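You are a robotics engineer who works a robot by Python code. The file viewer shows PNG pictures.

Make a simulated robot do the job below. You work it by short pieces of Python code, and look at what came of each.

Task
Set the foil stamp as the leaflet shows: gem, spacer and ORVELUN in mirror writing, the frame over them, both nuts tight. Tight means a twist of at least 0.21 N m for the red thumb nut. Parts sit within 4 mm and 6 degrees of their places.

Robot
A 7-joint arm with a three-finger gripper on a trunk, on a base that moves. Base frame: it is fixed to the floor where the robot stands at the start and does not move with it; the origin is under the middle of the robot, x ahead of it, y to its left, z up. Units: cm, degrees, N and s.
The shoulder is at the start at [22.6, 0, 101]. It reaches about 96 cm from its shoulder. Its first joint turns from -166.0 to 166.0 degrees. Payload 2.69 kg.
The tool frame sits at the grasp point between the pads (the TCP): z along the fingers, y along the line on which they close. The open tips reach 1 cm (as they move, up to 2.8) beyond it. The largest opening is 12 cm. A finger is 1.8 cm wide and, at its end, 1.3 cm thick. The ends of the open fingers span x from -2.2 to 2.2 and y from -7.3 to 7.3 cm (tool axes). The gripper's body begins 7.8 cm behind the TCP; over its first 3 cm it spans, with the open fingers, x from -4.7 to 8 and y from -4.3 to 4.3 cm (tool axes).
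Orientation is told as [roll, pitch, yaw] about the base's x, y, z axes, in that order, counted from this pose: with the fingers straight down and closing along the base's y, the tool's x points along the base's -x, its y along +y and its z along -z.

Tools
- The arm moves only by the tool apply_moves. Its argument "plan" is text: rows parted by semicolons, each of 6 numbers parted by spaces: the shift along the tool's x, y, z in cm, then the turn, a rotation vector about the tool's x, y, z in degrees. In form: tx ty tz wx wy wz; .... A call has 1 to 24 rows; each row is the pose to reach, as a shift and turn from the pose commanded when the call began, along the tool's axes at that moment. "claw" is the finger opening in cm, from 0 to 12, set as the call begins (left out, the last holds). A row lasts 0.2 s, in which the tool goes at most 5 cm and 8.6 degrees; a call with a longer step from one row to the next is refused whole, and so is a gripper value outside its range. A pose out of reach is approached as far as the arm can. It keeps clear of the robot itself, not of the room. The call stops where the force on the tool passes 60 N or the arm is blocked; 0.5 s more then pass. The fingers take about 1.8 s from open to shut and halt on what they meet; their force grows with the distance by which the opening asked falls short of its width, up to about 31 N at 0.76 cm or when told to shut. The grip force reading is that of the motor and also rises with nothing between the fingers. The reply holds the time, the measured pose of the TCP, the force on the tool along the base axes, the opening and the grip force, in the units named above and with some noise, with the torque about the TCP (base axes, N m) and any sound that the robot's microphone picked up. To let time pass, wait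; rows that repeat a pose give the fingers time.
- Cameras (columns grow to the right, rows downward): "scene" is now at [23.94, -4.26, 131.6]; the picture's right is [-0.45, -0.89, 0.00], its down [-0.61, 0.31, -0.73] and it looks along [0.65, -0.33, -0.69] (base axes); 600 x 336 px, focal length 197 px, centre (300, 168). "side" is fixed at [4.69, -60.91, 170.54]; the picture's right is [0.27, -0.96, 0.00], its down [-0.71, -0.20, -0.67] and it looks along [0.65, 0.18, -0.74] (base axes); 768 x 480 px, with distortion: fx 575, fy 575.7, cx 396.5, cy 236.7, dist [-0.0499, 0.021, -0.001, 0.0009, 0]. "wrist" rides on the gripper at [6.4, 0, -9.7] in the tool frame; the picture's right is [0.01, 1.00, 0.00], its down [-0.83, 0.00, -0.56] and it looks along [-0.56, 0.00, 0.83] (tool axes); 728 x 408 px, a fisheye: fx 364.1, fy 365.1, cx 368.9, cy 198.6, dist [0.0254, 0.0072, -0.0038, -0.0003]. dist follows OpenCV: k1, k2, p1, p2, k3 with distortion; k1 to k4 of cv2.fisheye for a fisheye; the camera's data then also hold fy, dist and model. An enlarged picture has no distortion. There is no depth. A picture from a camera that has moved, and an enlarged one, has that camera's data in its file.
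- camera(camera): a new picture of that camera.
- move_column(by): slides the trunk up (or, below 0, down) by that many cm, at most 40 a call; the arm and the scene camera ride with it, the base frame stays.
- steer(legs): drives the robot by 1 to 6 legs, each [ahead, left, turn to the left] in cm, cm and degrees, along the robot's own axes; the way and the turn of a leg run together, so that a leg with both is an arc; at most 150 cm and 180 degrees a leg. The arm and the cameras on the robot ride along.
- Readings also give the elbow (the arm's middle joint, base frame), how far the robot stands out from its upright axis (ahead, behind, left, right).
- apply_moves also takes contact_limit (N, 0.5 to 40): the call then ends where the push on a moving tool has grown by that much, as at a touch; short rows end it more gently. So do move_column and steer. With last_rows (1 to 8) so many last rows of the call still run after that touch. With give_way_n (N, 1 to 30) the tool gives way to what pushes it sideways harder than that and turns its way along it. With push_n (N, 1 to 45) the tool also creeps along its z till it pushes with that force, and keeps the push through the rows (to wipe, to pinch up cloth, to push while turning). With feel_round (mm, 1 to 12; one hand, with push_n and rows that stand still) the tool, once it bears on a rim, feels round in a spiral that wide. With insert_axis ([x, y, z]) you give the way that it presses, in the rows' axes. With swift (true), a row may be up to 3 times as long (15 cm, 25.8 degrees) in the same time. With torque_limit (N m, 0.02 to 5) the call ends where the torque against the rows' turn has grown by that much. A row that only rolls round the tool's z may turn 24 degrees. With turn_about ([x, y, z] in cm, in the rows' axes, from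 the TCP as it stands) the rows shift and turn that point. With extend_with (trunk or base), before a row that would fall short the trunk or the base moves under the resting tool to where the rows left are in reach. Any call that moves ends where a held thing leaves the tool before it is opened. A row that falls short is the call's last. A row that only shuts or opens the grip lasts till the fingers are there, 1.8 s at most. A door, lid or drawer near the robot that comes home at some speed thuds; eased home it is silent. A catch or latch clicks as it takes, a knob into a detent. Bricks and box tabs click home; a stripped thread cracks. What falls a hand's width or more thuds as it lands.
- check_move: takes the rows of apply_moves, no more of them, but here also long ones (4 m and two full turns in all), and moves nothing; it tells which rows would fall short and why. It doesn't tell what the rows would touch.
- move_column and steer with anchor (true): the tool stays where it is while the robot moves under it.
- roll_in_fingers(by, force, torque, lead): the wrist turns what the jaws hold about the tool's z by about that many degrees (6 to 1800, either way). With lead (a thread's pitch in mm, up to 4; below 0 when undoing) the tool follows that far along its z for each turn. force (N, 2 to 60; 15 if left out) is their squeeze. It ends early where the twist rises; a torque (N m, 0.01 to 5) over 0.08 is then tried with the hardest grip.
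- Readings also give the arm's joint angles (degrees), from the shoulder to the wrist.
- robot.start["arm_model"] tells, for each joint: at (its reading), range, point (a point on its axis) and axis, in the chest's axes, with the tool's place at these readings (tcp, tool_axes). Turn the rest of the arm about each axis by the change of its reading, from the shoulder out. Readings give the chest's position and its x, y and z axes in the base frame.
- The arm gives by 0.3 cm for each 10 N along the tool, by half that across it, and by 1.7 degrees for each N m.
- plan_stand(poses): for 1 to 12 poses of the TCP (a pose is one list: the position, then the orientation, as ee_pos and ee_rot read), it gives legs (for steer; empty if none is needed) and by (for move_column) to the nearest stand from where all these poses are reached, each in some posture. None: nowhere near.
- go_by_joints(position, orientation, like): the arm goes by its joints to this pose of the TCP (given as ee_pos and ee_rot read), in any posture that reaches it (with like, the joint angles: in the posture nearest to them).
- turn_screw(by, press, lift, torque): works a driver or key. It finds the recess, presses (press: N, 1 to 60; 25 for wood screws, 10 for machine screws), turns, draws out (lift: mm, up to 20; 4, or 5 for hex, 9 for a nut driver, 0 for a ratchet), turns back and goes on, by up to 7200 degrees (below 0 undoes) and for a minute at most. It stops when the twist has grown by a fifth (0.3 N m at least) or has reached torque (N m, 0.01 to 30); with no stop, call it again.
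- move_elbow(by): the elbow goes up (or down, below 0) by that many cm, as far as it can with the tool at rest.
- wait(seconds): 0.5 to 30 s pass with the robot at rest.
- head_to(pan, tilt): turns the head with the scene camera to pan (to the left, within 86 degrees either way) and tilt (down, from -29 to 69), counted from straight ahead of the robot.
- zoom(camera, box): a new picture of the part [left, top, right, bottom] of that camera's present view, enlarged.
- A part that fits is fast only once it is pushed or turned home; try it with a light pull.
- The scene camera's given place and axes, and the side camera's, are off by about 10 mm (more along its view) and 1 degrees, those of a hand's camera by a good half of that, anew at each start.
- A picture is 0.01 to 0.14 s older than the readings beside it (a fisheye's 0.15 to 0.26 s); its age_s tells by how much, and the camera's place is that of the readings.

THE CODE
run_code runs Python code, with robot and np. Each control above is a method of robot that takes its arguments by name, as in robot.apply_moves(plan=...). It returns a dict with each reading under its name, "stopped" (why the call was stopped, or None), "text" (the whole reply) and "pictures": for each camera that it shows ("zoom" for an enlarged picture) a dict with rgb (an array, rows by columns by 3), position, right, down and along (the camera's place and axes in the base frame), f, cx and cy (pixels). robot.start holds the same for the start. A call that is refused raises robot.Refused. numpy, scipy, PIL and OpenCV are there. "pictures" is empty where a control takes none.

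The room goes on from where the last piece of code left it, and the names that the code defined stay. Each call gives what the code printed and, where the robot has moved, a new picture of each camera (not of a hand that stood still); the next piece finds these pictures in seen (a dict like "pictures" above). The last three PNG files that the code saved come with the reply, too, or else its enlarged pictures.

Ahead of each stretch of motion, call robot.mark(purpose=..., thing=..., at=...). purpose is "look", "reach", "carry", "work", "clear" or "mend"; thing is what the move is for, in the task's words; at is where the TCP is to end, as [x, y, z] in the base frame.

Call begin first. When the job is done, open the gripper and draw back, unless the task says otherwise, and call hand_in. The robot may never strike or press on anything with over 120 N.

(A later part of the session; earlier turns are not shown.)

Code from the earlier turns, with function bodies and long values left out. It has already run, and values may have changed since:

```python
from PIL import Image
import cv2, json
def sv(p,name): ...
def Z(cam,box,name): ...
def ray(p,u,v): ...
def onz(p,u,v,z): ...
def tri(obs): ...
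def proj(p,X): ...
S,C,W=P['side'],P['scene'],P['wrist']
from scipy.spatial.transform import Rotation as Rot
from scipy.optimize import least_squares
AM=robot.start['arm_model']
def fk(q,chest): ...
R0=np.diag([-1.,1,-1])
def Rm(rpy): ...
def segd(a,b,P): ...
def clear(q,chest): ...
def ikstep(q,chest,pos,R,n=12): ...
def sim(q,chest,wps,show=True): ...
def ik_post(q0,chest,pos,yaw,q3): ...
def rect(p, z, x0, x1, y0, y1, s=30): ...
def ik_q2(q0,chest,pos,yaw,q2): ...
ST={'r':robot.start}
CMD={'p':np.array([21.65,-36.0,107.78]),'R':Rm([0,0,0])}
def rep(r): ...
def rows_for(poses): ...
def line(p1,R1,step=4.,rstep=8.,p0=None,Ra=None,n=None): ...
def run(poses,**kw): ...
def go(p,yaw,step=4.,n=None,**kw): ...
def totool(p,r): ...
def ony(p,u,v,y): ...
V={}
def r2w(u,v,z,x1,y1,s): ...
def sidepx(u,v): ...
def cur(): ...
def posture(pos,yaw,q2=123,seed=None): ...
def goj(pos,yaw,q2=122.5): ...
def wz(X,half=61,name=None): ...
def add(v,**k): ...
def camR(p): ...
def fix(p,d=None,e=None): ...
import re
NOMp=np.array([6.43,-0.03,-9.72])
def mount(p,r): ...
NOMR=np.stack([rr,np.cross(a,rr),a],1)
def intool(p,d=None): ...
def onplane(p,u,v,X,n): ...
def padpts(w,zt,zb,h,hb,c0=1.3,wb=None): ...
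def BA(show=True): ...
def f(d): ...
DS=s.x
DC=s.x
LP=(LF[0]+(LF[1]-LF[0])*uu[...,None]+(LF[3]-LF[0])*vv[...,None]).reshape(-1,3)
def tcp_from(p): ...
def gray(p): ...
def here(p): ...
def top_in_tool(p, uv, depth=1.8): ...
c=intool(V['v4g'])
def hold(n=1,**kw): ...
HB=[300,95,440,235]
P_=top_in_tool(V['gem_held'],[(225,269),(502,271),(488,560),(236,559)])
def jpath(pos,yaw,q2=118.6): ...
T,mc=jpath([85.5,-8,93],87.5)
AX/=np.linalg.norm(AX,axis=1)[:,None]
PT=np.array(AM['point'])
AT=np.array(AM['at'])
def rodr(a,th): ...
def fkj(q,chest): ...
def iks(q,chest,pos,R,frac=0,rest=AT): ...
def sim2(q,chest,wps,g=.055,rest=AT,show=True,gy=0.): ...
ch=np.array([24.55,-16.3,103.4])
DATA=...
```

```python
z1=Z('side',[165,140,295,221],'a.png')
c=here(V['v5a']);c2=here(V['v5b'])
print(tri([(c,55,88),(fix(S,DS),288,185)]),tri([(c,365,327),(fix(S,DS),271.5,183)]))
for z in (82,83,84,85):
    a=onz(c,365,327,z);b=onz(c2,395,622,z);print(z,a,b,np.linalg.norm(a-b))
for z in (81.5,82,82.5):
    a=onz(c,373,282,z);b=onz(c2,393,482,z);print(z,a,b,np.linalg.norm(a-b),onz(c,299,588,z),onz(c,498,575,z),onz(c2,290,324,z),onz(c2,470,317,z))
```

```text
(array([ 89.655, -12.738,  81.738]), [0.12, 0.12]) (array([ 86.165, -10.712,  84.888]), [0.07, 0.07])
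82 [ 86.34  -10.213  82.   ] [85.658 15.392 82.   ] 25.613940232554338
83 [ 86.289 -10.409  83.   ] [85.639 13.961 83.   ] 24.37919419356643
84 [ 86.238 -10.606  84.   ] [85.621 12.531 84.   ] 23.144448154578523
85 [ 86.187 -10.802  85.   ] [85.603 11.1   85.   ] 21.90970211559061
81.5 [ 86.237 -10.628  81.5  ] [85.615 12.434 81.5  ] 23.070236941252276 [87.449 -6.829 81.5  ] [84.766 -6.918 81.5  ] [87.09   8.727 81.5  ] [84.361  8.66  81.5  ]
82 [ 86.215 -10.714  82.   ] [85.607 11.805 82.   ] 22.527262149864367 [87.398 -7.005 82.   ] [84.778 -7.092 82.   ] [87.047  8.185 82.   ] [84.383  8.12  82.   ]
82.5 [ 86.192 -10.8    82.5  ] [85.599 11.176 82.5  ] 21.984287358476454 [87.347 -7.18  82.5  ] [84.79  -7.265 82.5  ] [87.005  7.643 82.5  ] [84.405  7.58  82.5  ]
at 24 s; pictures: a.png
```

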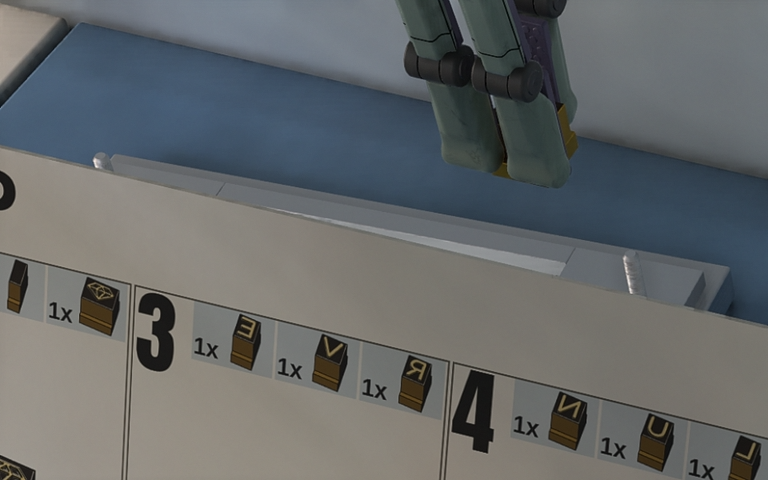

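```python
q,ch=cur()
qq,_,_=posture([85.5,-8,93],87.5,122)
_=sim2(qq,ch,[[80,-7,90.5,81],[86,-6,88,91.5],[86,-6,85.3,91.5]],g=.08)
robot.mark(purpose='look',thing='red label of the holder',at=[80,-7,90.5])
r=rep(robot.move_elbow(by=7))
r=go([80,-7,90.5],81,n=2)
r=rep(robot.wait(seconds=0.5))
V['v6']=Z('wrist',[130,0,530,400],'a.png')
```

```text
[80.  -7.  90.5 81. ] q [-68.1 115.   91.8 108.8  66.7  80.6  60.6] clr [12.6 11.2  4.5  7.8]
[86.  -6.  88.  91.5] q [-60.3 107.4  93.7  96.6  73.1  84.5  53.5] clr [6.6 5.1 1.4 9. ]
[86.  -6.  85.3 91.5] q [-60.2 104.3  94.8  97.4  76.4  83.6  52.6] clr [ 5.4  3.9 -0.7 13.8]
t 25.2 stop None pos [85.58, -8.06, 92.91] rot [0.0, 0.2, 87.6] F [0.4, 0.5, -0.7] M [-0.01, 0.01, 0.02] gap 1.82 12.3
   q [-58.1, 123.7, 101.4, 96.1, 56.7, 77.1, 61.7] elb [53.69, 7.74, 122.7] chest [ 24.53 -16.37 103.26] clr [13.  11.8  9.  13.4]
t 26.1 stop None pos [80.13, -7.06, 90.51] rot [-0.3, 0.0, 81.2] F [0.4, -0.1, -1.6] M [-0.03, -0.06, 0.04] gap 1.82 12.2
   q [-68.0, 114.5, 91.4, 108.9, 67.1, 80.9, 60.2] elb [50.15, 12.93, 118.51] chest [ 24.55 -16.41 103.42] clr [12.7 11.2  4.4  7.9]
t 26.6 stop None pos [80.16, -7.07, 90.51] rot [-0.2, 0.0, 81.2] F [-0.2, 0.1, -1.1] M [0.04, -0.01, 0.02] gap 1.82 12.3
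   q [-67.9, 114.6, 91.5, 108.7, 67.0, 81.0, 60.2] elb [50.28, 12.71, 118.12] chest [ 24.56 -16.41 103.41] clr [12.7 11.2  4.4  8. ]
at 27 s; pictures: scene, wrist, side, a.png
```

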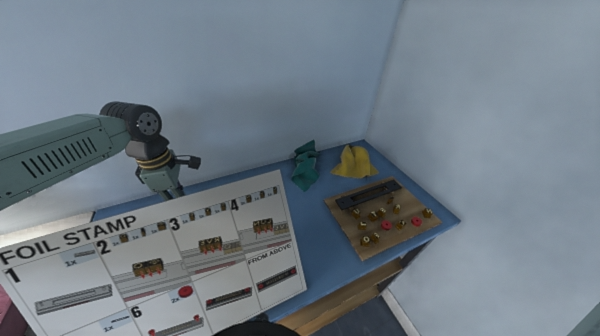

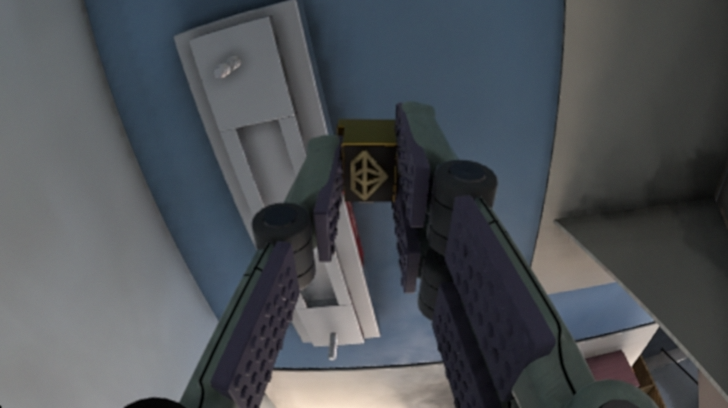

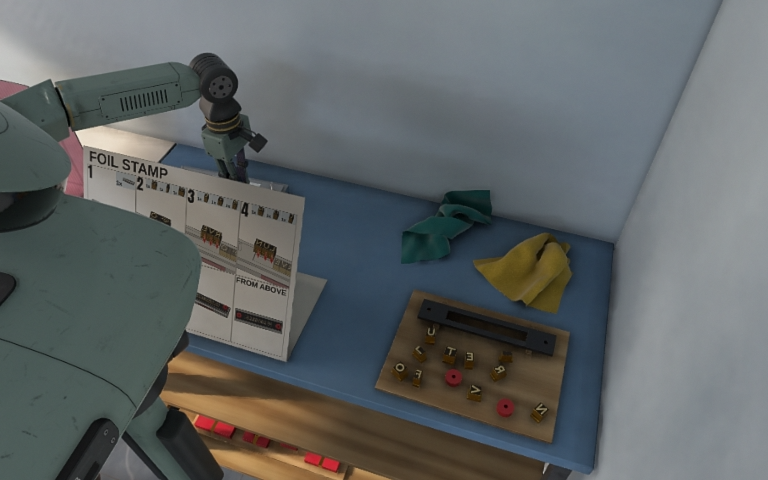

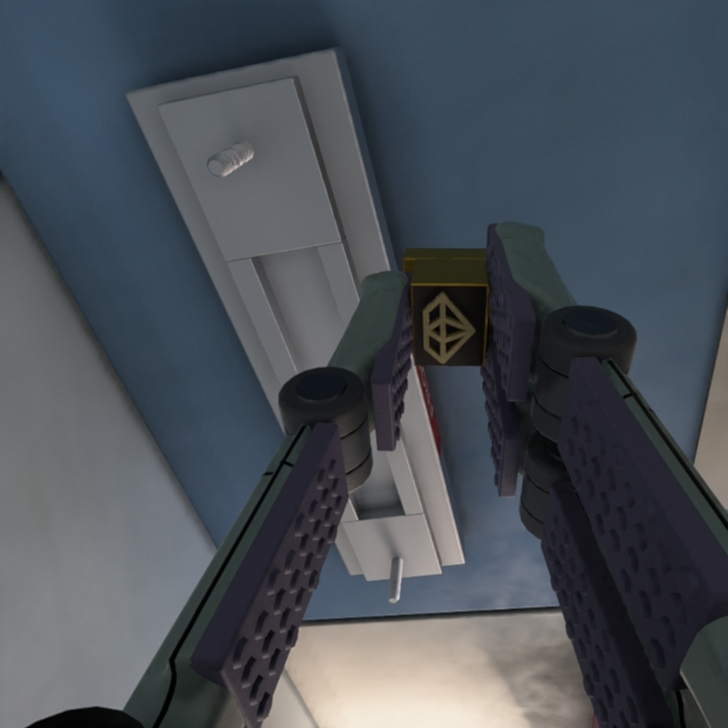

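```python
V['v6a']=Z('wrist',[165,0,335,170],'a.png')
V['v6b']=Z('wrist',[275,250,397,372],'b.png')
def est(p,r=None):
    r=ST['r'] if r is None else r
    t,R=tcp_from(p);a=np.array([CMD['p'],r['ee_pos'],t,fk(r['joint angles'],np.array(r['chest position']))[0]]);return a
print(est(V['v6']))
```

```text
[[80.    -7.    90.5  ]
 [80.16  -7.07  90.51 ]
 [80.021 -7.03  90.384]
 [80.148 -7.182 90.527]]
at 27 s; pictures: a.png, b.png
```

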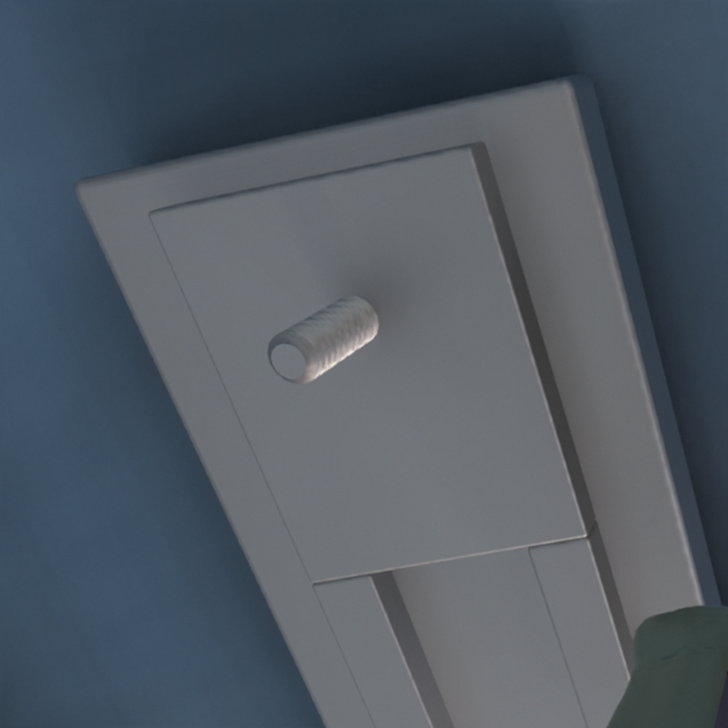

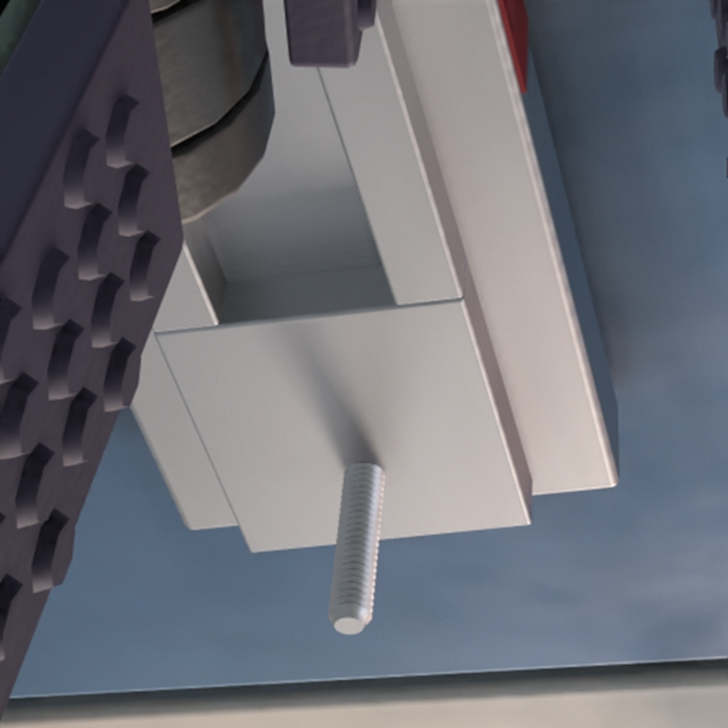

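```python
def at(p,t):
    q=dict(p);R=camR(p)@NOMR.T;q['position']=np.array(t)+R@NOMp;return fix(q)
t5=np.mean([[85.5,-8,93],[85.57,-8.05,92.9],tcp_from(V['v5a'])[0]],0);t6=est(V['v6']).mean(0)
# holder frame: u along +y (left), w toward +x (back)
def HP(h,u,w,dz=0):
    a=np.radians(h[3]);return np.array([h[0]+u*np.cos(a)+w*np.sin(a),h[1]+u*np.sin(a)-w*np.cos(a),h[2]+dz])
def hpts(h):
    L,Wd,Wb,Lb,Ls,Hs,D=h[4:11]
    return dict(sRb=HP(h,-L,Wd),sRf=HP(h,-L,-Wd),sLb=HP(h,L,Wd),sLf=HP(h,L,-Wd),jRb=HP(h,-L,Wb),jRf=HP(h,-L,-Wb),jLb=HP(h,L,Wb),jLf=HP(h,L,-Wb),
      eRb=HP(h,-Lb,Wb),eRf=HP(h,-Lb,-Wb),eLb=HP(h,Lb,Wb),eLf=HP(h,Lb,-Wb),tR=HP(h,-Ls,0,Hs),tL=HP(h,Ls,0,Hs),fLb=HP(h,L,Wd,-D),fLf=HP(h,L,-Wd,-D))
HO={'v5a':dict(sRb=(299,587),sRf=(498,575),jRb=(226,590),eRb=(163,128),eRf=(564,101),tR=(365,327)),
'v5b':dict(sLb=(291,323),sLf=(469,316),jLb=(228,325),eLb=(259,558),eLf=(538,548),tL=(395,622),fLb=(294,285),fLf=(465,279)),
'v6a':dict(sRb=(371,574),sRf=(529,547),jRb=(313,584),jRf=(588,537),eRb=(149,213),eRf=(471,148),tR=(287,361)),
'v6b':dict(sLb=(218,324),sLf=(397,304),jLb=(155,332),jLf=(461,297),eLb=(251,553),eLf=(530,525),tL=(349,626),fLb=(227,282))}
def f(x):
    P_=hpts(x[:11]);r=[]
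    for v,o in HO.items():
        c=at(V[v],(t5-x[11:]/2) if v[1]=='5' else (t6+x[11:]/2))
        r+=[proj(c,P_[k])[0]-uv for k,uv in o.items()]
    return np.r_[np.concatenate(r),x[11:]/.07]
s=least_squares(f,[85.9,0,82.7,91.5,7.3,1.25,2.2,12.3,10.85,2.4,.7,0,0,0]);H=s.x[:11];print(s.x,np.sqrt(np.diag(np.linalg.inv(s.jac.T@s.jac))),s.fun.round(1))
```

```text
[85.924 -0.097 82.771 91.494  7.29   1.255  2.177 12.487 10.797  2.433  0.73  -0.006  0.007  0.017] [0.039 0.143 0.195 0.015 0.076 0.014 0.023 0.13  0.113 0.028 0.015 0.065 0.013 0.028] [-0.9 -0.4 -1.2 -0.  -0.4  0.8 -0.4  0.4 -1.  -0.2  1.3 -0.3  1.3  0.2  0.1  0.1 -0.3  0.8  0.2 -0.9 -0.1 -0.9  0.2  1.1 -0.3  0.1  1.8 -1.  -0.6  0.2 -0.5
  0.4  0.4 -0.1 -0.3  0.4  1.  -0.5 -0.9 -1.1  3.  -0.2  0.2  0.6 -1.2  0.5 -1.2 -0.2  0.9  0.1 -0.2 -0.5  0.4 -0.6 -0.5  0.6 -0.9  0.6 -0.1  0.1  0.2]
at 27 s; pictures: none, as the robot has not moved
```

```python
YAW=91.5
tgt=HP(H,-6.05+0.10,0,3.40+0.45)
robot.mark(purpose='carry',thing='gem',at=[float(tgt[0]),float(tgt[1]),85.45])
r=rep(robot.move_elbow(by=5))
q,ch=cur()
for g_ in(0,.085):_=sim2(q,ch,[np.r_[tgt,YAW]],g=g_)
r=go(tgt,YAW,n=14)
r=rep(robot.wait(seconds=0.5))
V['v7']=Z('wrist',[270,20,470,220],'a.png')
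V['v7b']=Z('wrist',[290,200,450,360],'b.png')
print(est(V['v7']))
```

```text
t 27.4 stop None pos [80.18, -7.08, 90.53] rot [-0.2, 0.0, 81.2] F [-0.7, -0.2, 0.3] M [-0.01, -0.02, -0.01] gap 1.82 12.5
   q [-67.1, 122.7, 97.7, 108.7, 60.4, 73.7, 63.9] elb [49.33, 10.38, 122.27] chest [ 24.55 -16.41 103.4 ] clr [15.5 14.2  6.3  8. ]
[86.079 -6.045 86.621 91.5  ] q [-57.9 117.8 105.9  97.   63.   72.7  57.6] clr [10.1  8.6  4.7  9.2]
[86.079 -6.045 86.621 91.5  ] q [-59.7 110.7  98.8  97.   70.2  79.3  54.6] clr [7.5 6.  2.2 9.2]
t 30.6 stop None pos [86.17, -5.97, 86.67] rot [0.0, -0.2, 91.5] F [0.4, -0.1, -1.5] M [-0.01, -0.03, 0.03] gap 1.82 11.7
   q [-59.8, 107.1, 95.4, 97.0, 73.8, 82.9, 53.3] elb [54.87, 11.76, 113.79] chest [ 24.6  -16.39 103.4 ] clr [ 6.1  4.6  0.9 14. ]
t 31.1 stop None pos [86.16, -5.95, 86.7] rot [-0.1, -0.2, 91.4] F [0.2, -0.6, -1.2] M [0.0, 0.03, -0.01] gap 1.82 12.5
   q [-59.9, 107.1, 95.4, 97.0, 73.8, 82.9, 53.3] elb [54.84, 11.71, 113.76] chest [ 24.59 -16.38 103.4 ] clr [ 6.1  4.6  0.8 13.9]
[[86.079 -6.045 86.621]
 [86.16  -5.95  86.7  ]
 [86.009 -6.082 86.616]
 [86.188 -6.122 86.622]]
at 31 s; pictures: scene, wrist, side, a.png, b.png
```

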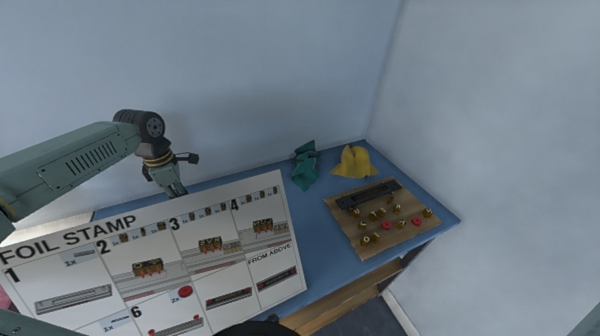

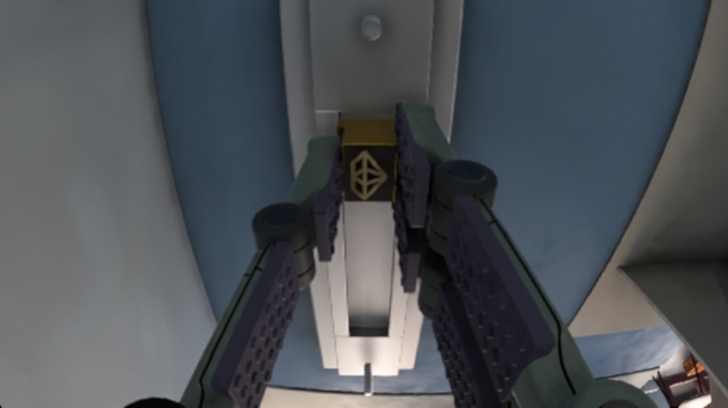

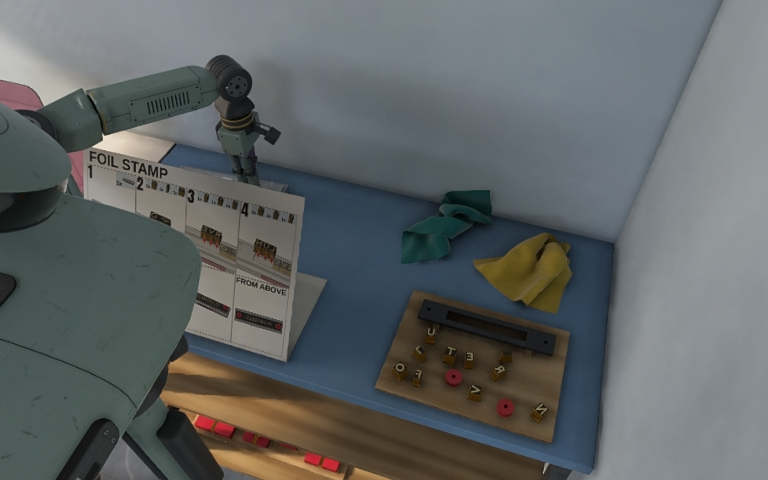

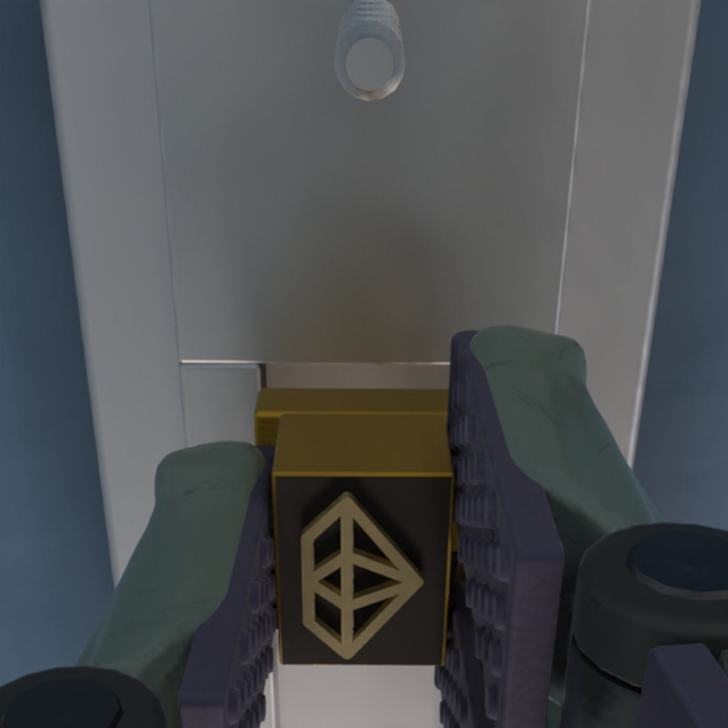

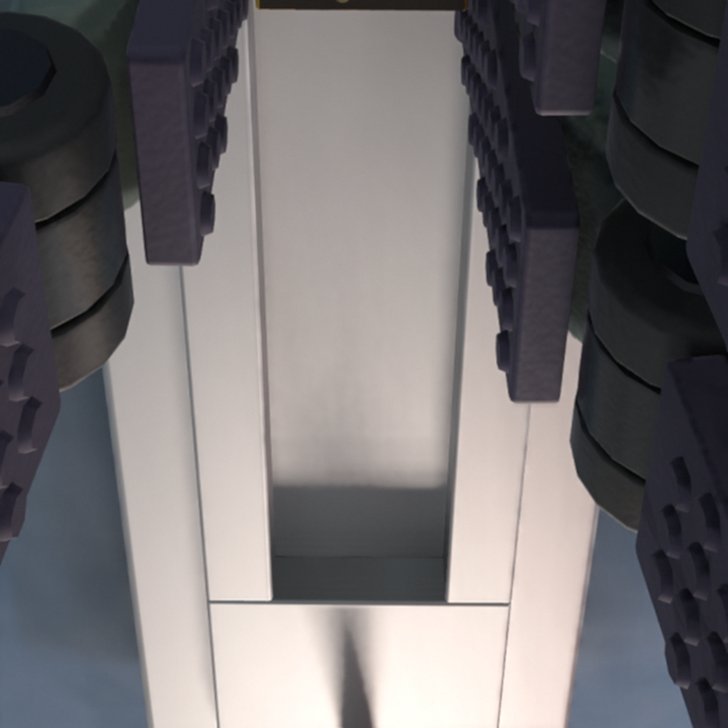

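```python
def Hframe():
    a=np.radians(H[3]);return H[:3],np.array([[np.cos(a),np.sin(a),0],[np.sin(a),-np.cos(a),0],[0,0,1]])
def locate(obs,extra={}):
    # true TCP pose (in the frame where the holder stands at H) from picked holder points
    P_=dict(hpts(H),**extra);p0=V[list(obs)[0]];R_=camR(p0)@NOMR.T
    def cam(p,x):
        R=Rot.from_rotvec(np.radians(x[3:])).as_matrix()@R_;q=dict(p);q['position']=x[:3]+R@NOMp;q['right'],q['down'],q['along']=(R@NOMR).T;return fix(q)
    def f(x):
        return np.r_[np.concatenate([proj(cam(V[v],x),P_[k])[0]-uv for v,o in obs.items() for k,uv in o.items()]),(x[:3]-CMD['p'])/.2,x[3:]/.15]
    s=least_squares(f,np.r_[CMD['p'],0,0,0]);x=s.x
    print('TCP-cmd',x[:3]-CMD['p'],'rot',x[3:],'res',s.fun[:-6].round(1))
    return x[:3],Rot.from_rotvec(np.radians(x[3:])).as_matrix()@R_
def inH(t,R,pt):
    o,M=Hframe();return M@(t+R@np.array(pt)-o)
t,R=locate({'v7':dict(jRb=(180,361),sRb=(259,364),tR=(369,64)),'v7b':dict(sLb=(271,601),sLf=(447,602),jLb=(209,602),jLf=(509,604))})
P_=top_in_tool(V['v7'],[(273,473),(454,475),(446,665),(281,664)])
c=intool(V['v7']);print(onplane(c,258,390,P_[0],np.array([1,0,0])),onplane(c,255,411,P_[0],np.array([1,0,0])))
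print('gem bottom in holder',inH(t,R,P_.mean(0)+[0,0,2.31]))
r=rep(robot.move_elbow(by=8));r=rep(robot.wait(seconds=0.5))
V['v8']=Z('wrist',[270,20,470,220],'a.png')
V['v8b']=Z('wrist',[290,200,450,360],'b.png')
def shift(a,b,uv,h=25,m=30):
    u,v=map(int,uv);A=gray(a)[v-h:v+h,u-h:u+h];B=gray(b)[max(0,v-h-m):v+h+m,u-h-m:u+h+m]
    s=cv2.matchTemplate(B,A,cv2.TM_CCOEFF_NORMED);_,mx,_,l=cv2.minMaxLoc(s);return l[0]-m,l[1]+max(0,v-h-m)-(v-h),round(mx,2)
print([shift(V['v7'],V['v8'],uv) for uv in[(180,361),(369,64)]],shift(V['v7b'],V['v8b'],(271,601)))
```

```text
TCP-cmd [ 0.012  0.036 -0.07 ] rot [-0.129 -0.053 -0.03 ] res [-0.1  2.1 -0.2 -0.3  0.3 -0.8  0.8  0.3 -1.   0.8 -1.2 -1.2  1.1 -0.7]
centre [0.094 0.    1.117] width 2.281365461624571 ang 0.010736818049656404 -0.5321288938236566
[ 1.237 -1.218  3.32 ] [ 1.237 -1.205  2.699]
gem bottom in holder [-6.002  0.02   0.352]
t 32.2 stop None pos [86.16, -6.01, 86.72] rot [0.1, 0.2, 91.5] F [0.6, -0.9, -1.5] M [0.0, -0.01, -0.01] gap 1.82 11.8
   q [-56.1, 122.0, 110.6, 96.8, 58.1, 69.0, 60.1] elb [54.7, 7.57, 121.34] chest [ 24.59 -16.39 103.35] clr [11.4 10.   6.1 14. ]
t 32.7 stop None pos [86.16, -5.99, 86.71] rot [0.1, 0.2, 91.5] F [0.5, 0.2, -0.6] M [-0.01, -0.02, -0.02] gap 1.82 11.8
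   q [-56.2, 121.9, 110.5, 96.8, 58.1, 69.1, 60.1] elb [54.71, 7.69, 121.42] chest [ 24.6  -16.38 103.36] clr [11.4 10.   6.  14. ]
[(-1, 5, 0.95), (-2, 6, 0.97)] (-2, 9, 1.0)
at 33 s; pictures: scene, wrist, side, a.png, b.png
```

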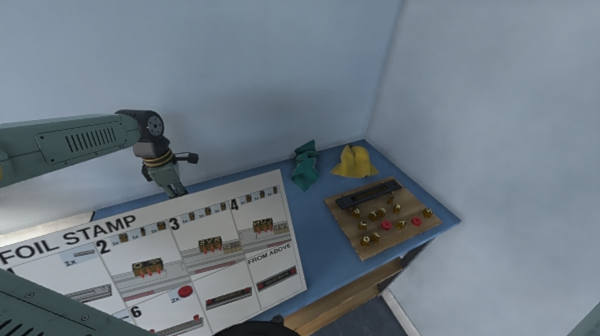

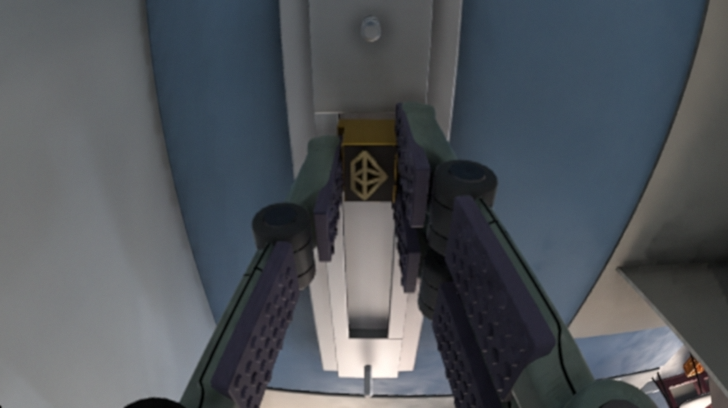

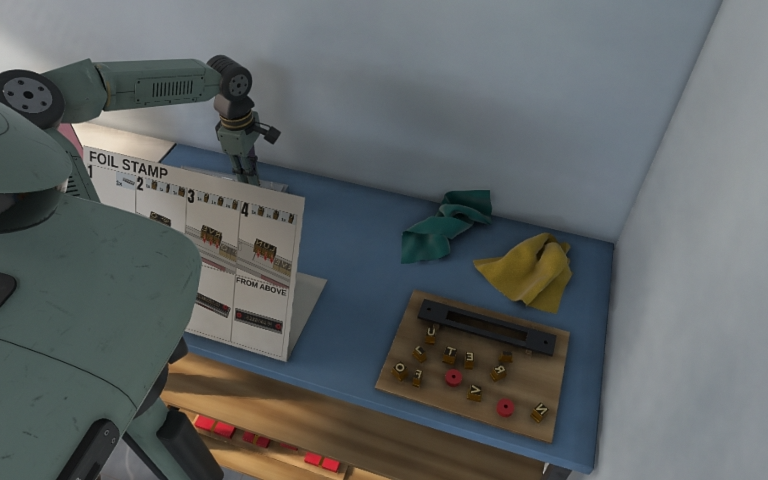

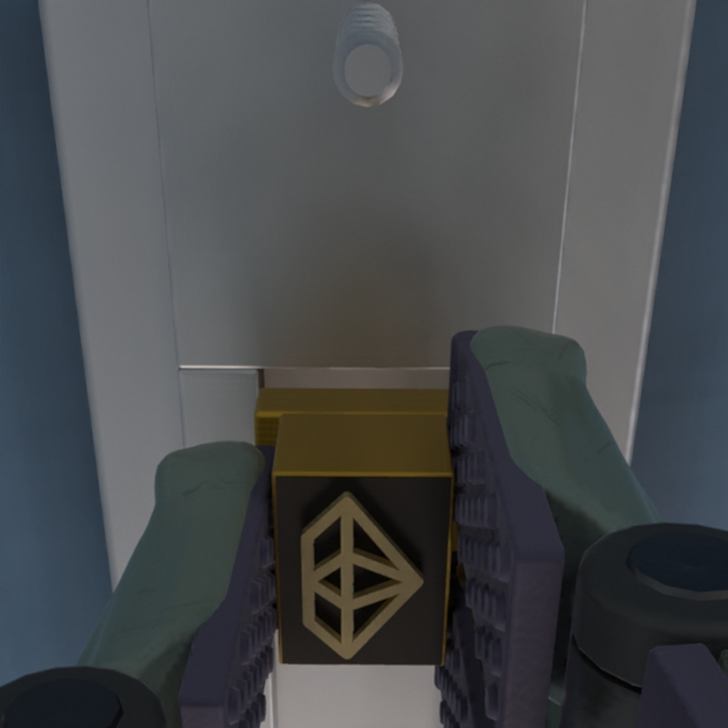

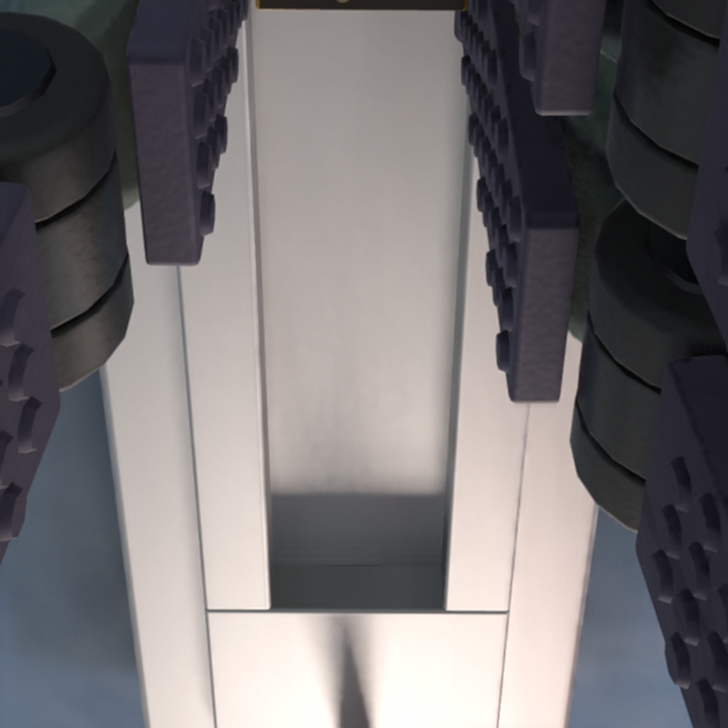

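```python
r=go(CMD['p']+[0,0,-1.22],YAW,n=2,contact_limit=4)
r=rep(robot.wait(seconds=0.5))
V['v9']=Z('wrist',[270,20,470,220],'a.png')
```

```text
t 34.1 stop stopped in row 2: the force on the tool changed by as much as was asked; the commanded pose now lies on the row's line, as far along as the tool got pos [86.19, -6.03, 85.33] rot [0.1, 0.2, 91.5] F [0.2, 0.7, -0.5] M [0.04, 0.0, 0.0] gap 1.82 12.0
   q [-56.8, 118.7, 108.9, 97.0, 61.7, 70.2, 58.4] elb [55.1, 8.72, 119.41] chest [ 24.59 -16.38 103.36] clr [10.   8.5  4.6 14. ]
t 34.6 stop None pos [86.19, -6.03, 85.33] rot [0.1, 0.2, 91.5] F [-1.0, -0.2, -1.6] M [0.01, 0.02, 0.01] gap 1.82 11.6
   q [-56.8, 118.7, 108.9, 97.0, 61.7, 70.1, 58.4] elb [55.1, 8.72, 119.41] chest [ 24.59 -16.38 103.35] clr [10.   8.5  4.6 14. ]
at 35 s; pictures: scene, wrist, side, a.png
```

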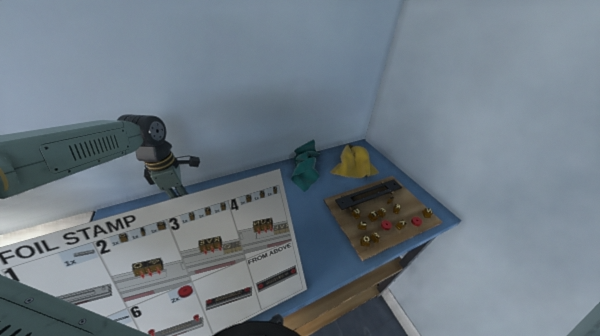

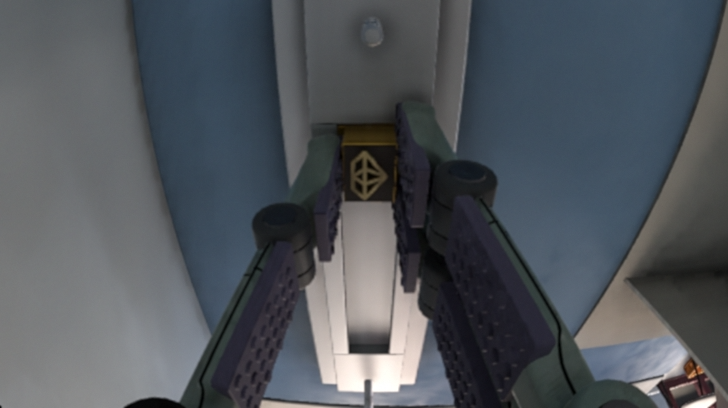

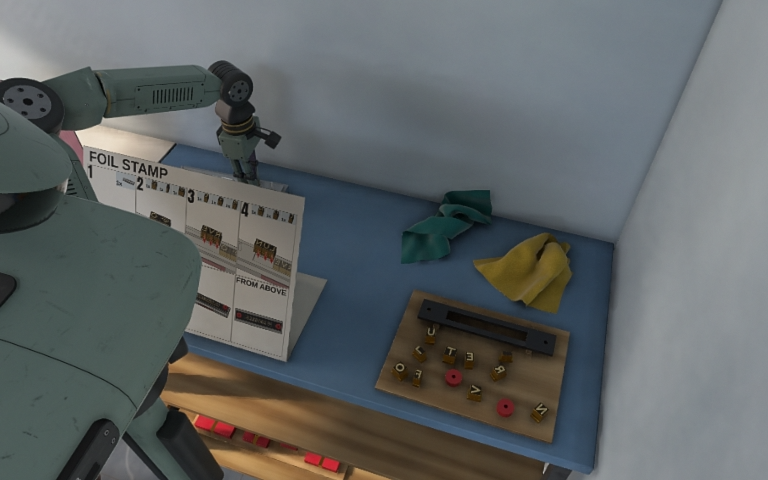

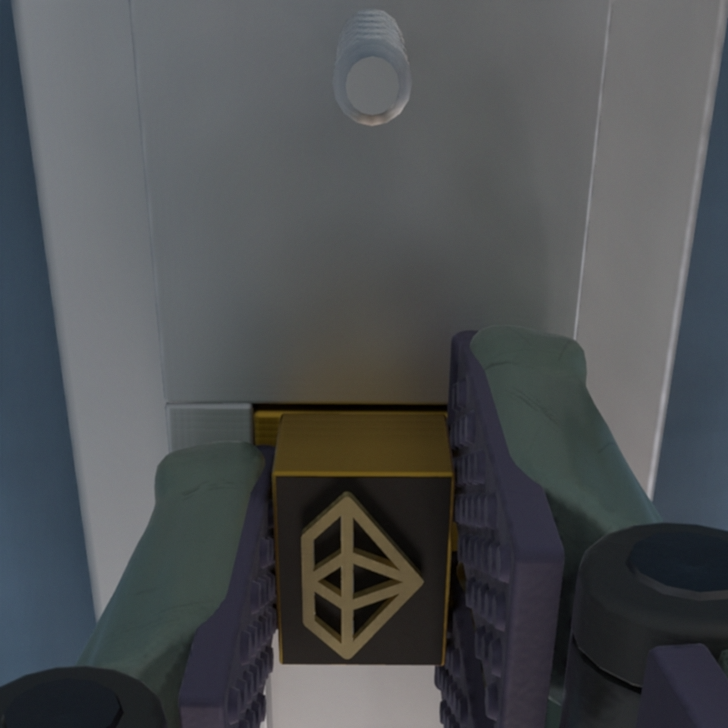

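```python
CMD['p']=np.array([86.079,-6.045,85.42]);CMD['R']=Rm([0,0,YAW])
def run(poses,**kw):
    r=robot.apply_moves(plan=rows_for(poses),**kw)
    if r['stopped']:
        m=re.search(r'row (\d+)',r['stopped']);k=int(m.group(1))-1 if m else None
        if k is not None and "row's line" in r['stopped']:
            a=(CMD['p'],CMD['R']) if k==0 else poses[k-1];b=poses[k];d=b[0]-a[0]
            s=np.clip((np.array(r['ee_pos'])-a[0])@d/max(d@d,1e-9),0,1)
            CMD['p']=a[0]+s*d;CMD['R']=Rot.from_rotvec(Rot.from_matrix(b[1]@a[1].T).as_rotvec()*s).as_matrix()@a[1]
        else: CMD['p']=np.array(r['ee_pos']);CMD['R']=Rm(r['ee_rot'])
    else: CMD['p'],CMD['R']=poses[-1]
    return rep(r)
def equil(pos,yaw,ch=None):
    ch=cur()[1] if ch is None else ch
    az=np.degrees(np.arctan2(pos[1]-ch[1],pos[0]-ch[0]-10))
    q=np.array([-az-45,105,90,95,70,85,az+135-yaw]);R=Rm([0,0,yaw]);pos=np.array(pos,float)
    t0,Ra,_=fkj(q,ch)
    for p_,R_ in line(pos,R,p0=t0,Ra=Ra,n=6):q=iks(q,ch,p_,R_,.3)
    for i in range(12):q=iks(q,ch,pos,R,.4)
    return q
q,ch=cur()
for xy,yaw in [((86,6),91),((86,-6),91),((86,-4),181),((86,-4),1),((87,-20),80),((85,-35),70),((79,-48),60),((70,-60),50),((59,-66),10),((59,-66),190),((56,-66),45),((51,-62),181),((51.5,-49.3),60),((55.7,-51.7),-36),((60,-52.7),94),((50.5,-73.4),55)]:
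    print(xy,yaw,' '.join('z%d: %.0f/%.1f'%(z,qq[1],clear(qq,ch).min()) for z in(85,92,97,101,105,110) for qq in[equil([*xy,z],yaw)]))
```

```text
(86, 6) 91 z85: 97/-3.2 z92: 98/-0.5 z97: 100/1.9 z101: 102/3.9 z105: 105/5.9 z110: 109/6.7
(86, -6) 91 z85: 97/-3.0 z92: 98/-0.6 z97: 100/1.8 z101: 101/2.0 z105: 104/2.3 z110: 108/3.5
(86, -4) 181 z85: 107/-0.1 z92: 110/3.8 z97: 112/6.4 z101: 113/8.4 z105: 115/9.0 z110: 118/9.9
(86, -4) 1 z85: 94/-3.8 z92: 95/-2.0 z97: 96/0.3 z101: 98/0.9 z105: 100/1.0 z110: 104/2.0
(87, -20) 80 z85: 98/-4.6 z92: 100/-3.7 z97: 101/-2.8 z101: 103/-1.6 z105: 106/-0.1 z110: 109/2.2
(85, -35) 70 z85: 98/-5.1 z92: 101/-3.2 z97: 103/-1.7 z101: 106/-0.4 z105: 108/1.0 z110: 112/2.9
(79, -48) 60 z85: 98/-5.0 z92: 102/-3.3 z97: 105/-1.6 z101: 107/-0.2 z105: 110/1.2 z110: 114/3.2
(70, -60) 50 z85: 98/-5.1 z92: 103/-2.9 z97: 106/-1.1 z101: 109/0.5 z105: 111/2.1 z110: 115/4.2
(59, -66) 10 z85: 97/-5.2 z92: 102/-3.0 z97: 105/-1.0 z101: 107/0.6 z105: 110/2.3 z110: 114/4.8
(59, -66) 190 z85: 113/2.3 z92: 122/6.7 z97: 123/7.4 z101: 123/7.6 z105: 123/7.9 z110: 123/8.4
(56, -66) 45 z85: 99/-4.8 z92: 104/-1.8 z97: 107/0.4 z101: 110/2.0 z105: 113/3.8 z110: 117/6.0
(51, -62) 181 z85: 122/6.5 z92: 123/7.3 z97: 123/7.5 z101: 123/7.7 z105: 123/8.0 z110: 123/8.4
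(51.5, -49.3) 60 z85: 102/-3.4 z92: 107/-0.2 z97: 111/1.6 z101: 113/3.0 z105: 115/4.4 z110: 119/6.0
(55.7, -51.7) -36 z85: 95/-5.2 z92: 95/-5.3 z97: 96/-5.3 z101: 97/-4.5 z105: 99/-3.4 z110: 102/-1.5
(60, -52.7) 94 z85: 104/-2.7 z92: 111/1.0 z97: 115/3.2 z101: 118/4.7 z105: 120/6.2 z110: 123/7.6
(50.5, -73.4) 55 z85: 98/1.7 z92: 104/3.1 z97: 108/4.6 z101: 110/6.1 z105: 113/7.8 z110: 117/10.1
at 35 s; pictures: none, as the robot has not moved
```

```python
print('feet',[ (onz(fix(V['v2']),*uv,1)[:2]-[12.09,-16.27]).round(1) for uv in[(556,98),(623,222),(680,10)]],[ (onz(fix(V['v1f']),*uv,1)[:2]-[12.09,-16.27]).round(1) for uv in[(627,85),(502,3)]])
Sf,Cf=fix(S,DS),fix(C,DC)
print('box',tri([(Sf,72,125),(Cf,86,160)]),tri([(Sf,30,86),(Cf,25,140)]),tri([(Sf,38,272),(Cf,108,298)]),tri([(Sf,22,262),(Cf,92,292)]))
print('cloth',tri([(Sf,445,205),(fix(V['v1f']),165,541)]),tri([(Sf,490,191),(fix(V['v1f']),100,632)]))
def chest_of(b):
    a=np.radians(b[2]);return np.array([b[0]+12.45*np.cos(a),b[1]+12.45*np.sin(a),103.4]),Rot.from_euler('z',a).as_matrix()
def clearB(q,b):
    c,Rz=chest_of(b);t,R,p=fk(q,np.zeros(3));t=c+Rz@t;p=c+p@Rz.T
    return np.array([segd(p[1],p[3],LP)-5.5,np.linalg.norm(LP-p[3],axis=1).min()-7,segd(p[4],p[5],LP)-5,segd(p[5],t+[0,0,8],LP)-8])
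def equilB(pos,yaw,b):
    c,Rz=chest_of(b);return equil(Rz.T@(np.array(pos)-c),yaw-b[2],np.zeros(3))
def elbB(q,b):
    c,Rz=chest_of(b);return c+Rz@fk(q,np.zeros(3))[2][3]
for b in [(12,4,0),(12,10,0),(12,16,0),(12,22,0),(14,12,0),(12,0,30),(12,6,30)]:
    print(b,' | '.join('%s c%.1f q4 %.0f e%s'%(pos[1],clearB(qq,b).min(),qq[3],elbB(qq,b).round(0)) for pos,yaw in[([86,-11,86],60),([86,-3,85],1),([86,-3,85],91),([86,6.5,85],91),([86,11,86],60)] for qq in[equilB(pos,yaw,b)]))
PK=dict(spacer=([59.3,-66.4],10),O=([51.5,-49.3],60),R=([55.8,-65.7],45),V=([50.9,-62.4],181),E=([56.9,-60.2],97),L=([55.7,-51.7],-36),U=([59.9,-52.7],94),N=([50.5,-73.4],55),fr=([64.5,-62],87))
for b in [(0,-16,-45),(0,-24,-40),(0,-16,-55),(5,-20,-55),(5,-10,-65),(0,-8,-60),(8,-16,-65)]:
    print(b,' | '.join('%s c%.1f q4 %.0f'%(n,clearB(qq,b).min(),qq[3]) for n,(xy,yaw) in PK.items() for qq in[equilB([*xy,84.5],yaw,b)]))
```

```text
feet [array([  7.8, -15.3]), array([ 7.6, 15.4]), array([-12.7, -13.9])] [array([10.3, 15.2]), array([ 12.3, -14.2])]
box (array([ 73.363,  22.83 , 103.292]), [0.42, 0.42]) (array([ 73.373,  28.219, 110.49 ]), [0.14, 0.14]) (array([55.339, 30.121, 77.016]), [0.3, 0.3]) (array([53.399, 28.598, 84.002]), [0.88, 0.88])
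cloth (array([113.575, -44.225,  60.623]), [0.97, 0.97]) (array([ 91.836, -55.223,  88.338]), [2.1, 2.1])
(12, 4, 0) -11 c0.1 q4 95 e[ 67.  20. 108.] | -3 c4.5 q4 99 e[ 64.  25. 107.] | -3 c4.4 q4 99 e[ 63.  25. 109.] | 6.5 c6.5 q4 100 e[ 59.  30. 108.] | 11 c8.1 q4 98 e[ 57.  32. 107.]
(12, 10, 0) -11 c1.4 q4 90 e[ 69.  21. 108.] | -3 c6.1 q4 96 e[ 66.  27. 107.] | -3 c6.5 q4 96 e[ 66.  27. 109.] | 6.5 c8.5 q4 99 e[ 62.  33. 109.] | 11 c10.1 q4 99 e[ 60.  36. 108.]
(12, 16, 0) -11 c2.8 q4 83 e[ 70.  21. 108.] | -3 c7.9 q4 92 e[ 68.  28. 107.] | -3 c8.0 q4 92 e[ 68.  28. 109.] | 6.5 c10.2 q4 98 e[ 64.  36. 109.] | 11 c11.6 q4 99 e[ 62.  38. 108.]
(12, 22, 0) -11 c3.8 q4 75 e[ 70.  22. 108.] | -3 c9.2 q4 86 e[ 70.  29. 107.] | -3 c9.1 q4 86 e[ 69.  29. 109.] | 6.5 c11.4 q4 94 e[ 67.  37. 109.] | 11 c12.8 q4 97 e[ 65.  41. 108.]
(14, 12, 0) -11 c1.9 q4 92 e[ 71.  22. 109.] | -3 c6.4 q4 99 e[ 68.  29. 107.] | -3 c6.8 q4 99 e[ 68.  28. 109.] | 6.5 c9.8 q4 104 e[ 64.  35. 109.] | 11 c11.2 q4 104 e[ 62.  38. 108.]
(12, 0, 30) -11 c0.3 q4 81 e[ 66.  19. 108.] | -3 c5.1 q4 88 e[ 64.  26. 107.] | -3 c5.1 q4 88 e[ 64.  26. 109.] | 6.5 c7.8 q4 92 e[ 61.  32. 108.] | 11 c9.5 q4 92 e[ 59.  35. 108.]
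(12, 6, 30) -11 c1.0 q4 74 e[ 67.  20. 108.] | -3 c6.5 q4 83 e[ 66.  27. 107.] | -3 c6.5 q4 84 e[ 66.  27. 108.] | 6.5 c9.3 q4 90 e[ 63.  34. 109.] | 11 c11.0 q4 92 e[ 61.  37. 108.]
(0, -16, -45) spacer c2.9 q4 91 | O c6.0 q4 124 | R c3.5 q4 98 | V c14.9 q4 111 | E c5.3 q4 104 | L c3.1 q4 115 | U c3.1 q4 106 | N c6.2 q4 94 | fr c4.1 q4 86
(0, -24, -40) spacer c2.3 q4 102 | O c7.0 q4 131 | R c3.1 q4 109 | V c14.9 q4 121 | E c5.5 q4 113 | L c3.9 q4 122 | U c3.9 q4 114 | N c5.1 q4 107 | fr c4.2 q4 97
(0, -16, -55) spacer c5.7 q4 88 | O c7.7 q4 121 | R c6.1 q4 96 | V c16.4 q4 109 | E c7.1 q4 101 | L c5.0 q4 111 | U c4.9 q4 102 | N c8.2 q4 94 | fr c6.6 q4 83
(5, -20, -55) spacer c1.7 q4 103 | O c6.5 q4 132 | R c2.4 q4 110 | V c14.7 q4 122 | E c5.2 q4 114 | L c3.4 q4 123 | U c3.5 q4 115 | N c4.6 q4 108 | fr c3.8 q4 98
(5, -10, -65) spacer c4.2 q4 85 | O c6.2 q4 121 | R c4.6 q4 93 | V c15.5 q4 107 | E c5.9 q4 99 | L c3.4 q4 111 | U c3.5 q4 102 | N c7.4 q4 89 | fr c5.1 q4 81
(0, -8, -60) spacer c7.4 q4 73 | O c7.3 q4 112 | R c7.4 q4 82 | V c17.1 q4 97 | E c7.3 q4 89 | L c4.7 q4 102 | U c4.6 q4 92 | N c10.4 q4 77 | fr c7.3 q4 68
(8, -16, -65) spacer c1.7 q4 100 | O c6.0 q4 130 | R c2.4 q4 107 | V c14.6 q4 119 | E c5.2 q4 112 | L c3.0 q4 121 | U c3.2 q4 113 | N c4.9 q4 104 | fr c3.8 q4 95
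at 35 s; pictures: none, as the robot has not moved
```

```python
A_=cv2.resize(S['rgb'][60:300,0:200],None,fx=3,fy=3,interpolation=cv2.INTER_CUBIC);B_=cv2.resize(C['rgb'][96:336,0:200],None,fx=3,fy=3,interpolation=cv2.INTER_CUBIC)
Image.fromarray(np.hstack([A_,B_])).save('a.png')
zc=Z('scene',[280,125,390,195],'b.png');zd=Z('side',[390,175,580,320],'c.png')
LID=np.array([[73.4,y,z] for y in np.arange(22.8,58,1) for z in np.arange(90,min(110.5,103.3+(y-22.8)*1.4)+.01,.7)])
def clearO(q,b,P_):
    c,Rz=chest_of(b);t,R,p=fk(q,np.zeros(3));t=c+Rz@t;p=c+p@Rz.T
    return np.array([segd(p[1],p[3],P_)-5.5,np.linalg.norm(P_-p[3],axis=1).min()-7,segd(p[4],p[5],P_)-5,segd(p[5],t+[0,0,8],P_)-8])
for b in [(12,-16,0),(12,-8,0),(12,-2,0),(6,-2,0),(6,4,0),(6,10,0),(3,10,0),(3,20,0)]:
    print(b,' | '.join('%s c%.1f/%.1f q4 %.0f'%(pos[1],clearB(qq,b).min(),clearO(qq,b,LID).min(),qq[3]) for pos,yaw in[([86,-11,86],60),([86,-3,85],91),([86,2,85],91),([86,6.5,85],91),([86,11,86],60)] for qq in[equilB(pos,yaw,b)]))
```

```text
(12, -16, 0) -11 c-1.2/12.9 q4 99 | -3 c-3.8/10.4 q4 96 | 2 c-4.1/8.8 q4 93 | 6.5 c-2.8/7.0 q4 89 | 11 c-1.0/5.0 q4 83
(12, -8, 0) -11 c-2.4/7.6 q4 99 | -3 c-1.0/6.5 q4 99 | 2 c-0.1/5.3 q4 98 | 6.5 c1.3/3.9 q4 95 | 11 c3.1/2.3 q4 92
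(12, -2, 0) -11 c-1.2/4.4 q4 98 | -3 c1.8/4.3 q4 100 | 2 c2.8/2.7 q4 99 | 6.5 c4.1/1.6 q4 98 | 11 c5.8/0.1 q4 96
(6, -2, 0) -11 c-2.2/9.2 q4 83 | -3 c-1.2/6.7 q4 85 | 2 c0.1/5.0 q4 85 | 6.5 c1.8/3.5 q4 84 | 11 c3.8/1.8 q4 81
(6, 4, 0) -11 c-2.2/6.9 q4 80 | -3 c1.0/4.8 q4 84 | 2 c2.5/2.9 q4 85 | 6.5 c4.2/1.5 q4 85 | 11 c6.2/-0.1 q4 84
(6, 10, 0) -11 c-1.7/5.2 q4 75 | -3 c2.8/3.5 q4 81 | 2 c4.5/0.9 q4 84 | 6.5 c6.1/-0.4 q4 85 | 11 c8.1/-1.9 q4 85
(3, 10, 0) -11 c-2.5/8.3 q4 65 | -3 c0.8/4.8 q4 73 | 2 c2.7/2.5 q4 75 | 6.5 c4.7/0.9 q4 77 | 11 c6.9/-0.7 q4 77
(3, 20, 0) -11 c-2.6/8.1 q4 50 | -3 c2.4/3.4 q4 63 | 2 c4.9/0.3 q4 69 | 6.5 c7.1/-1.5 q4 72 | 11 c9.3/-3.1 q4 75
at 35 s; pictures: a.png, b.png, c.png
```

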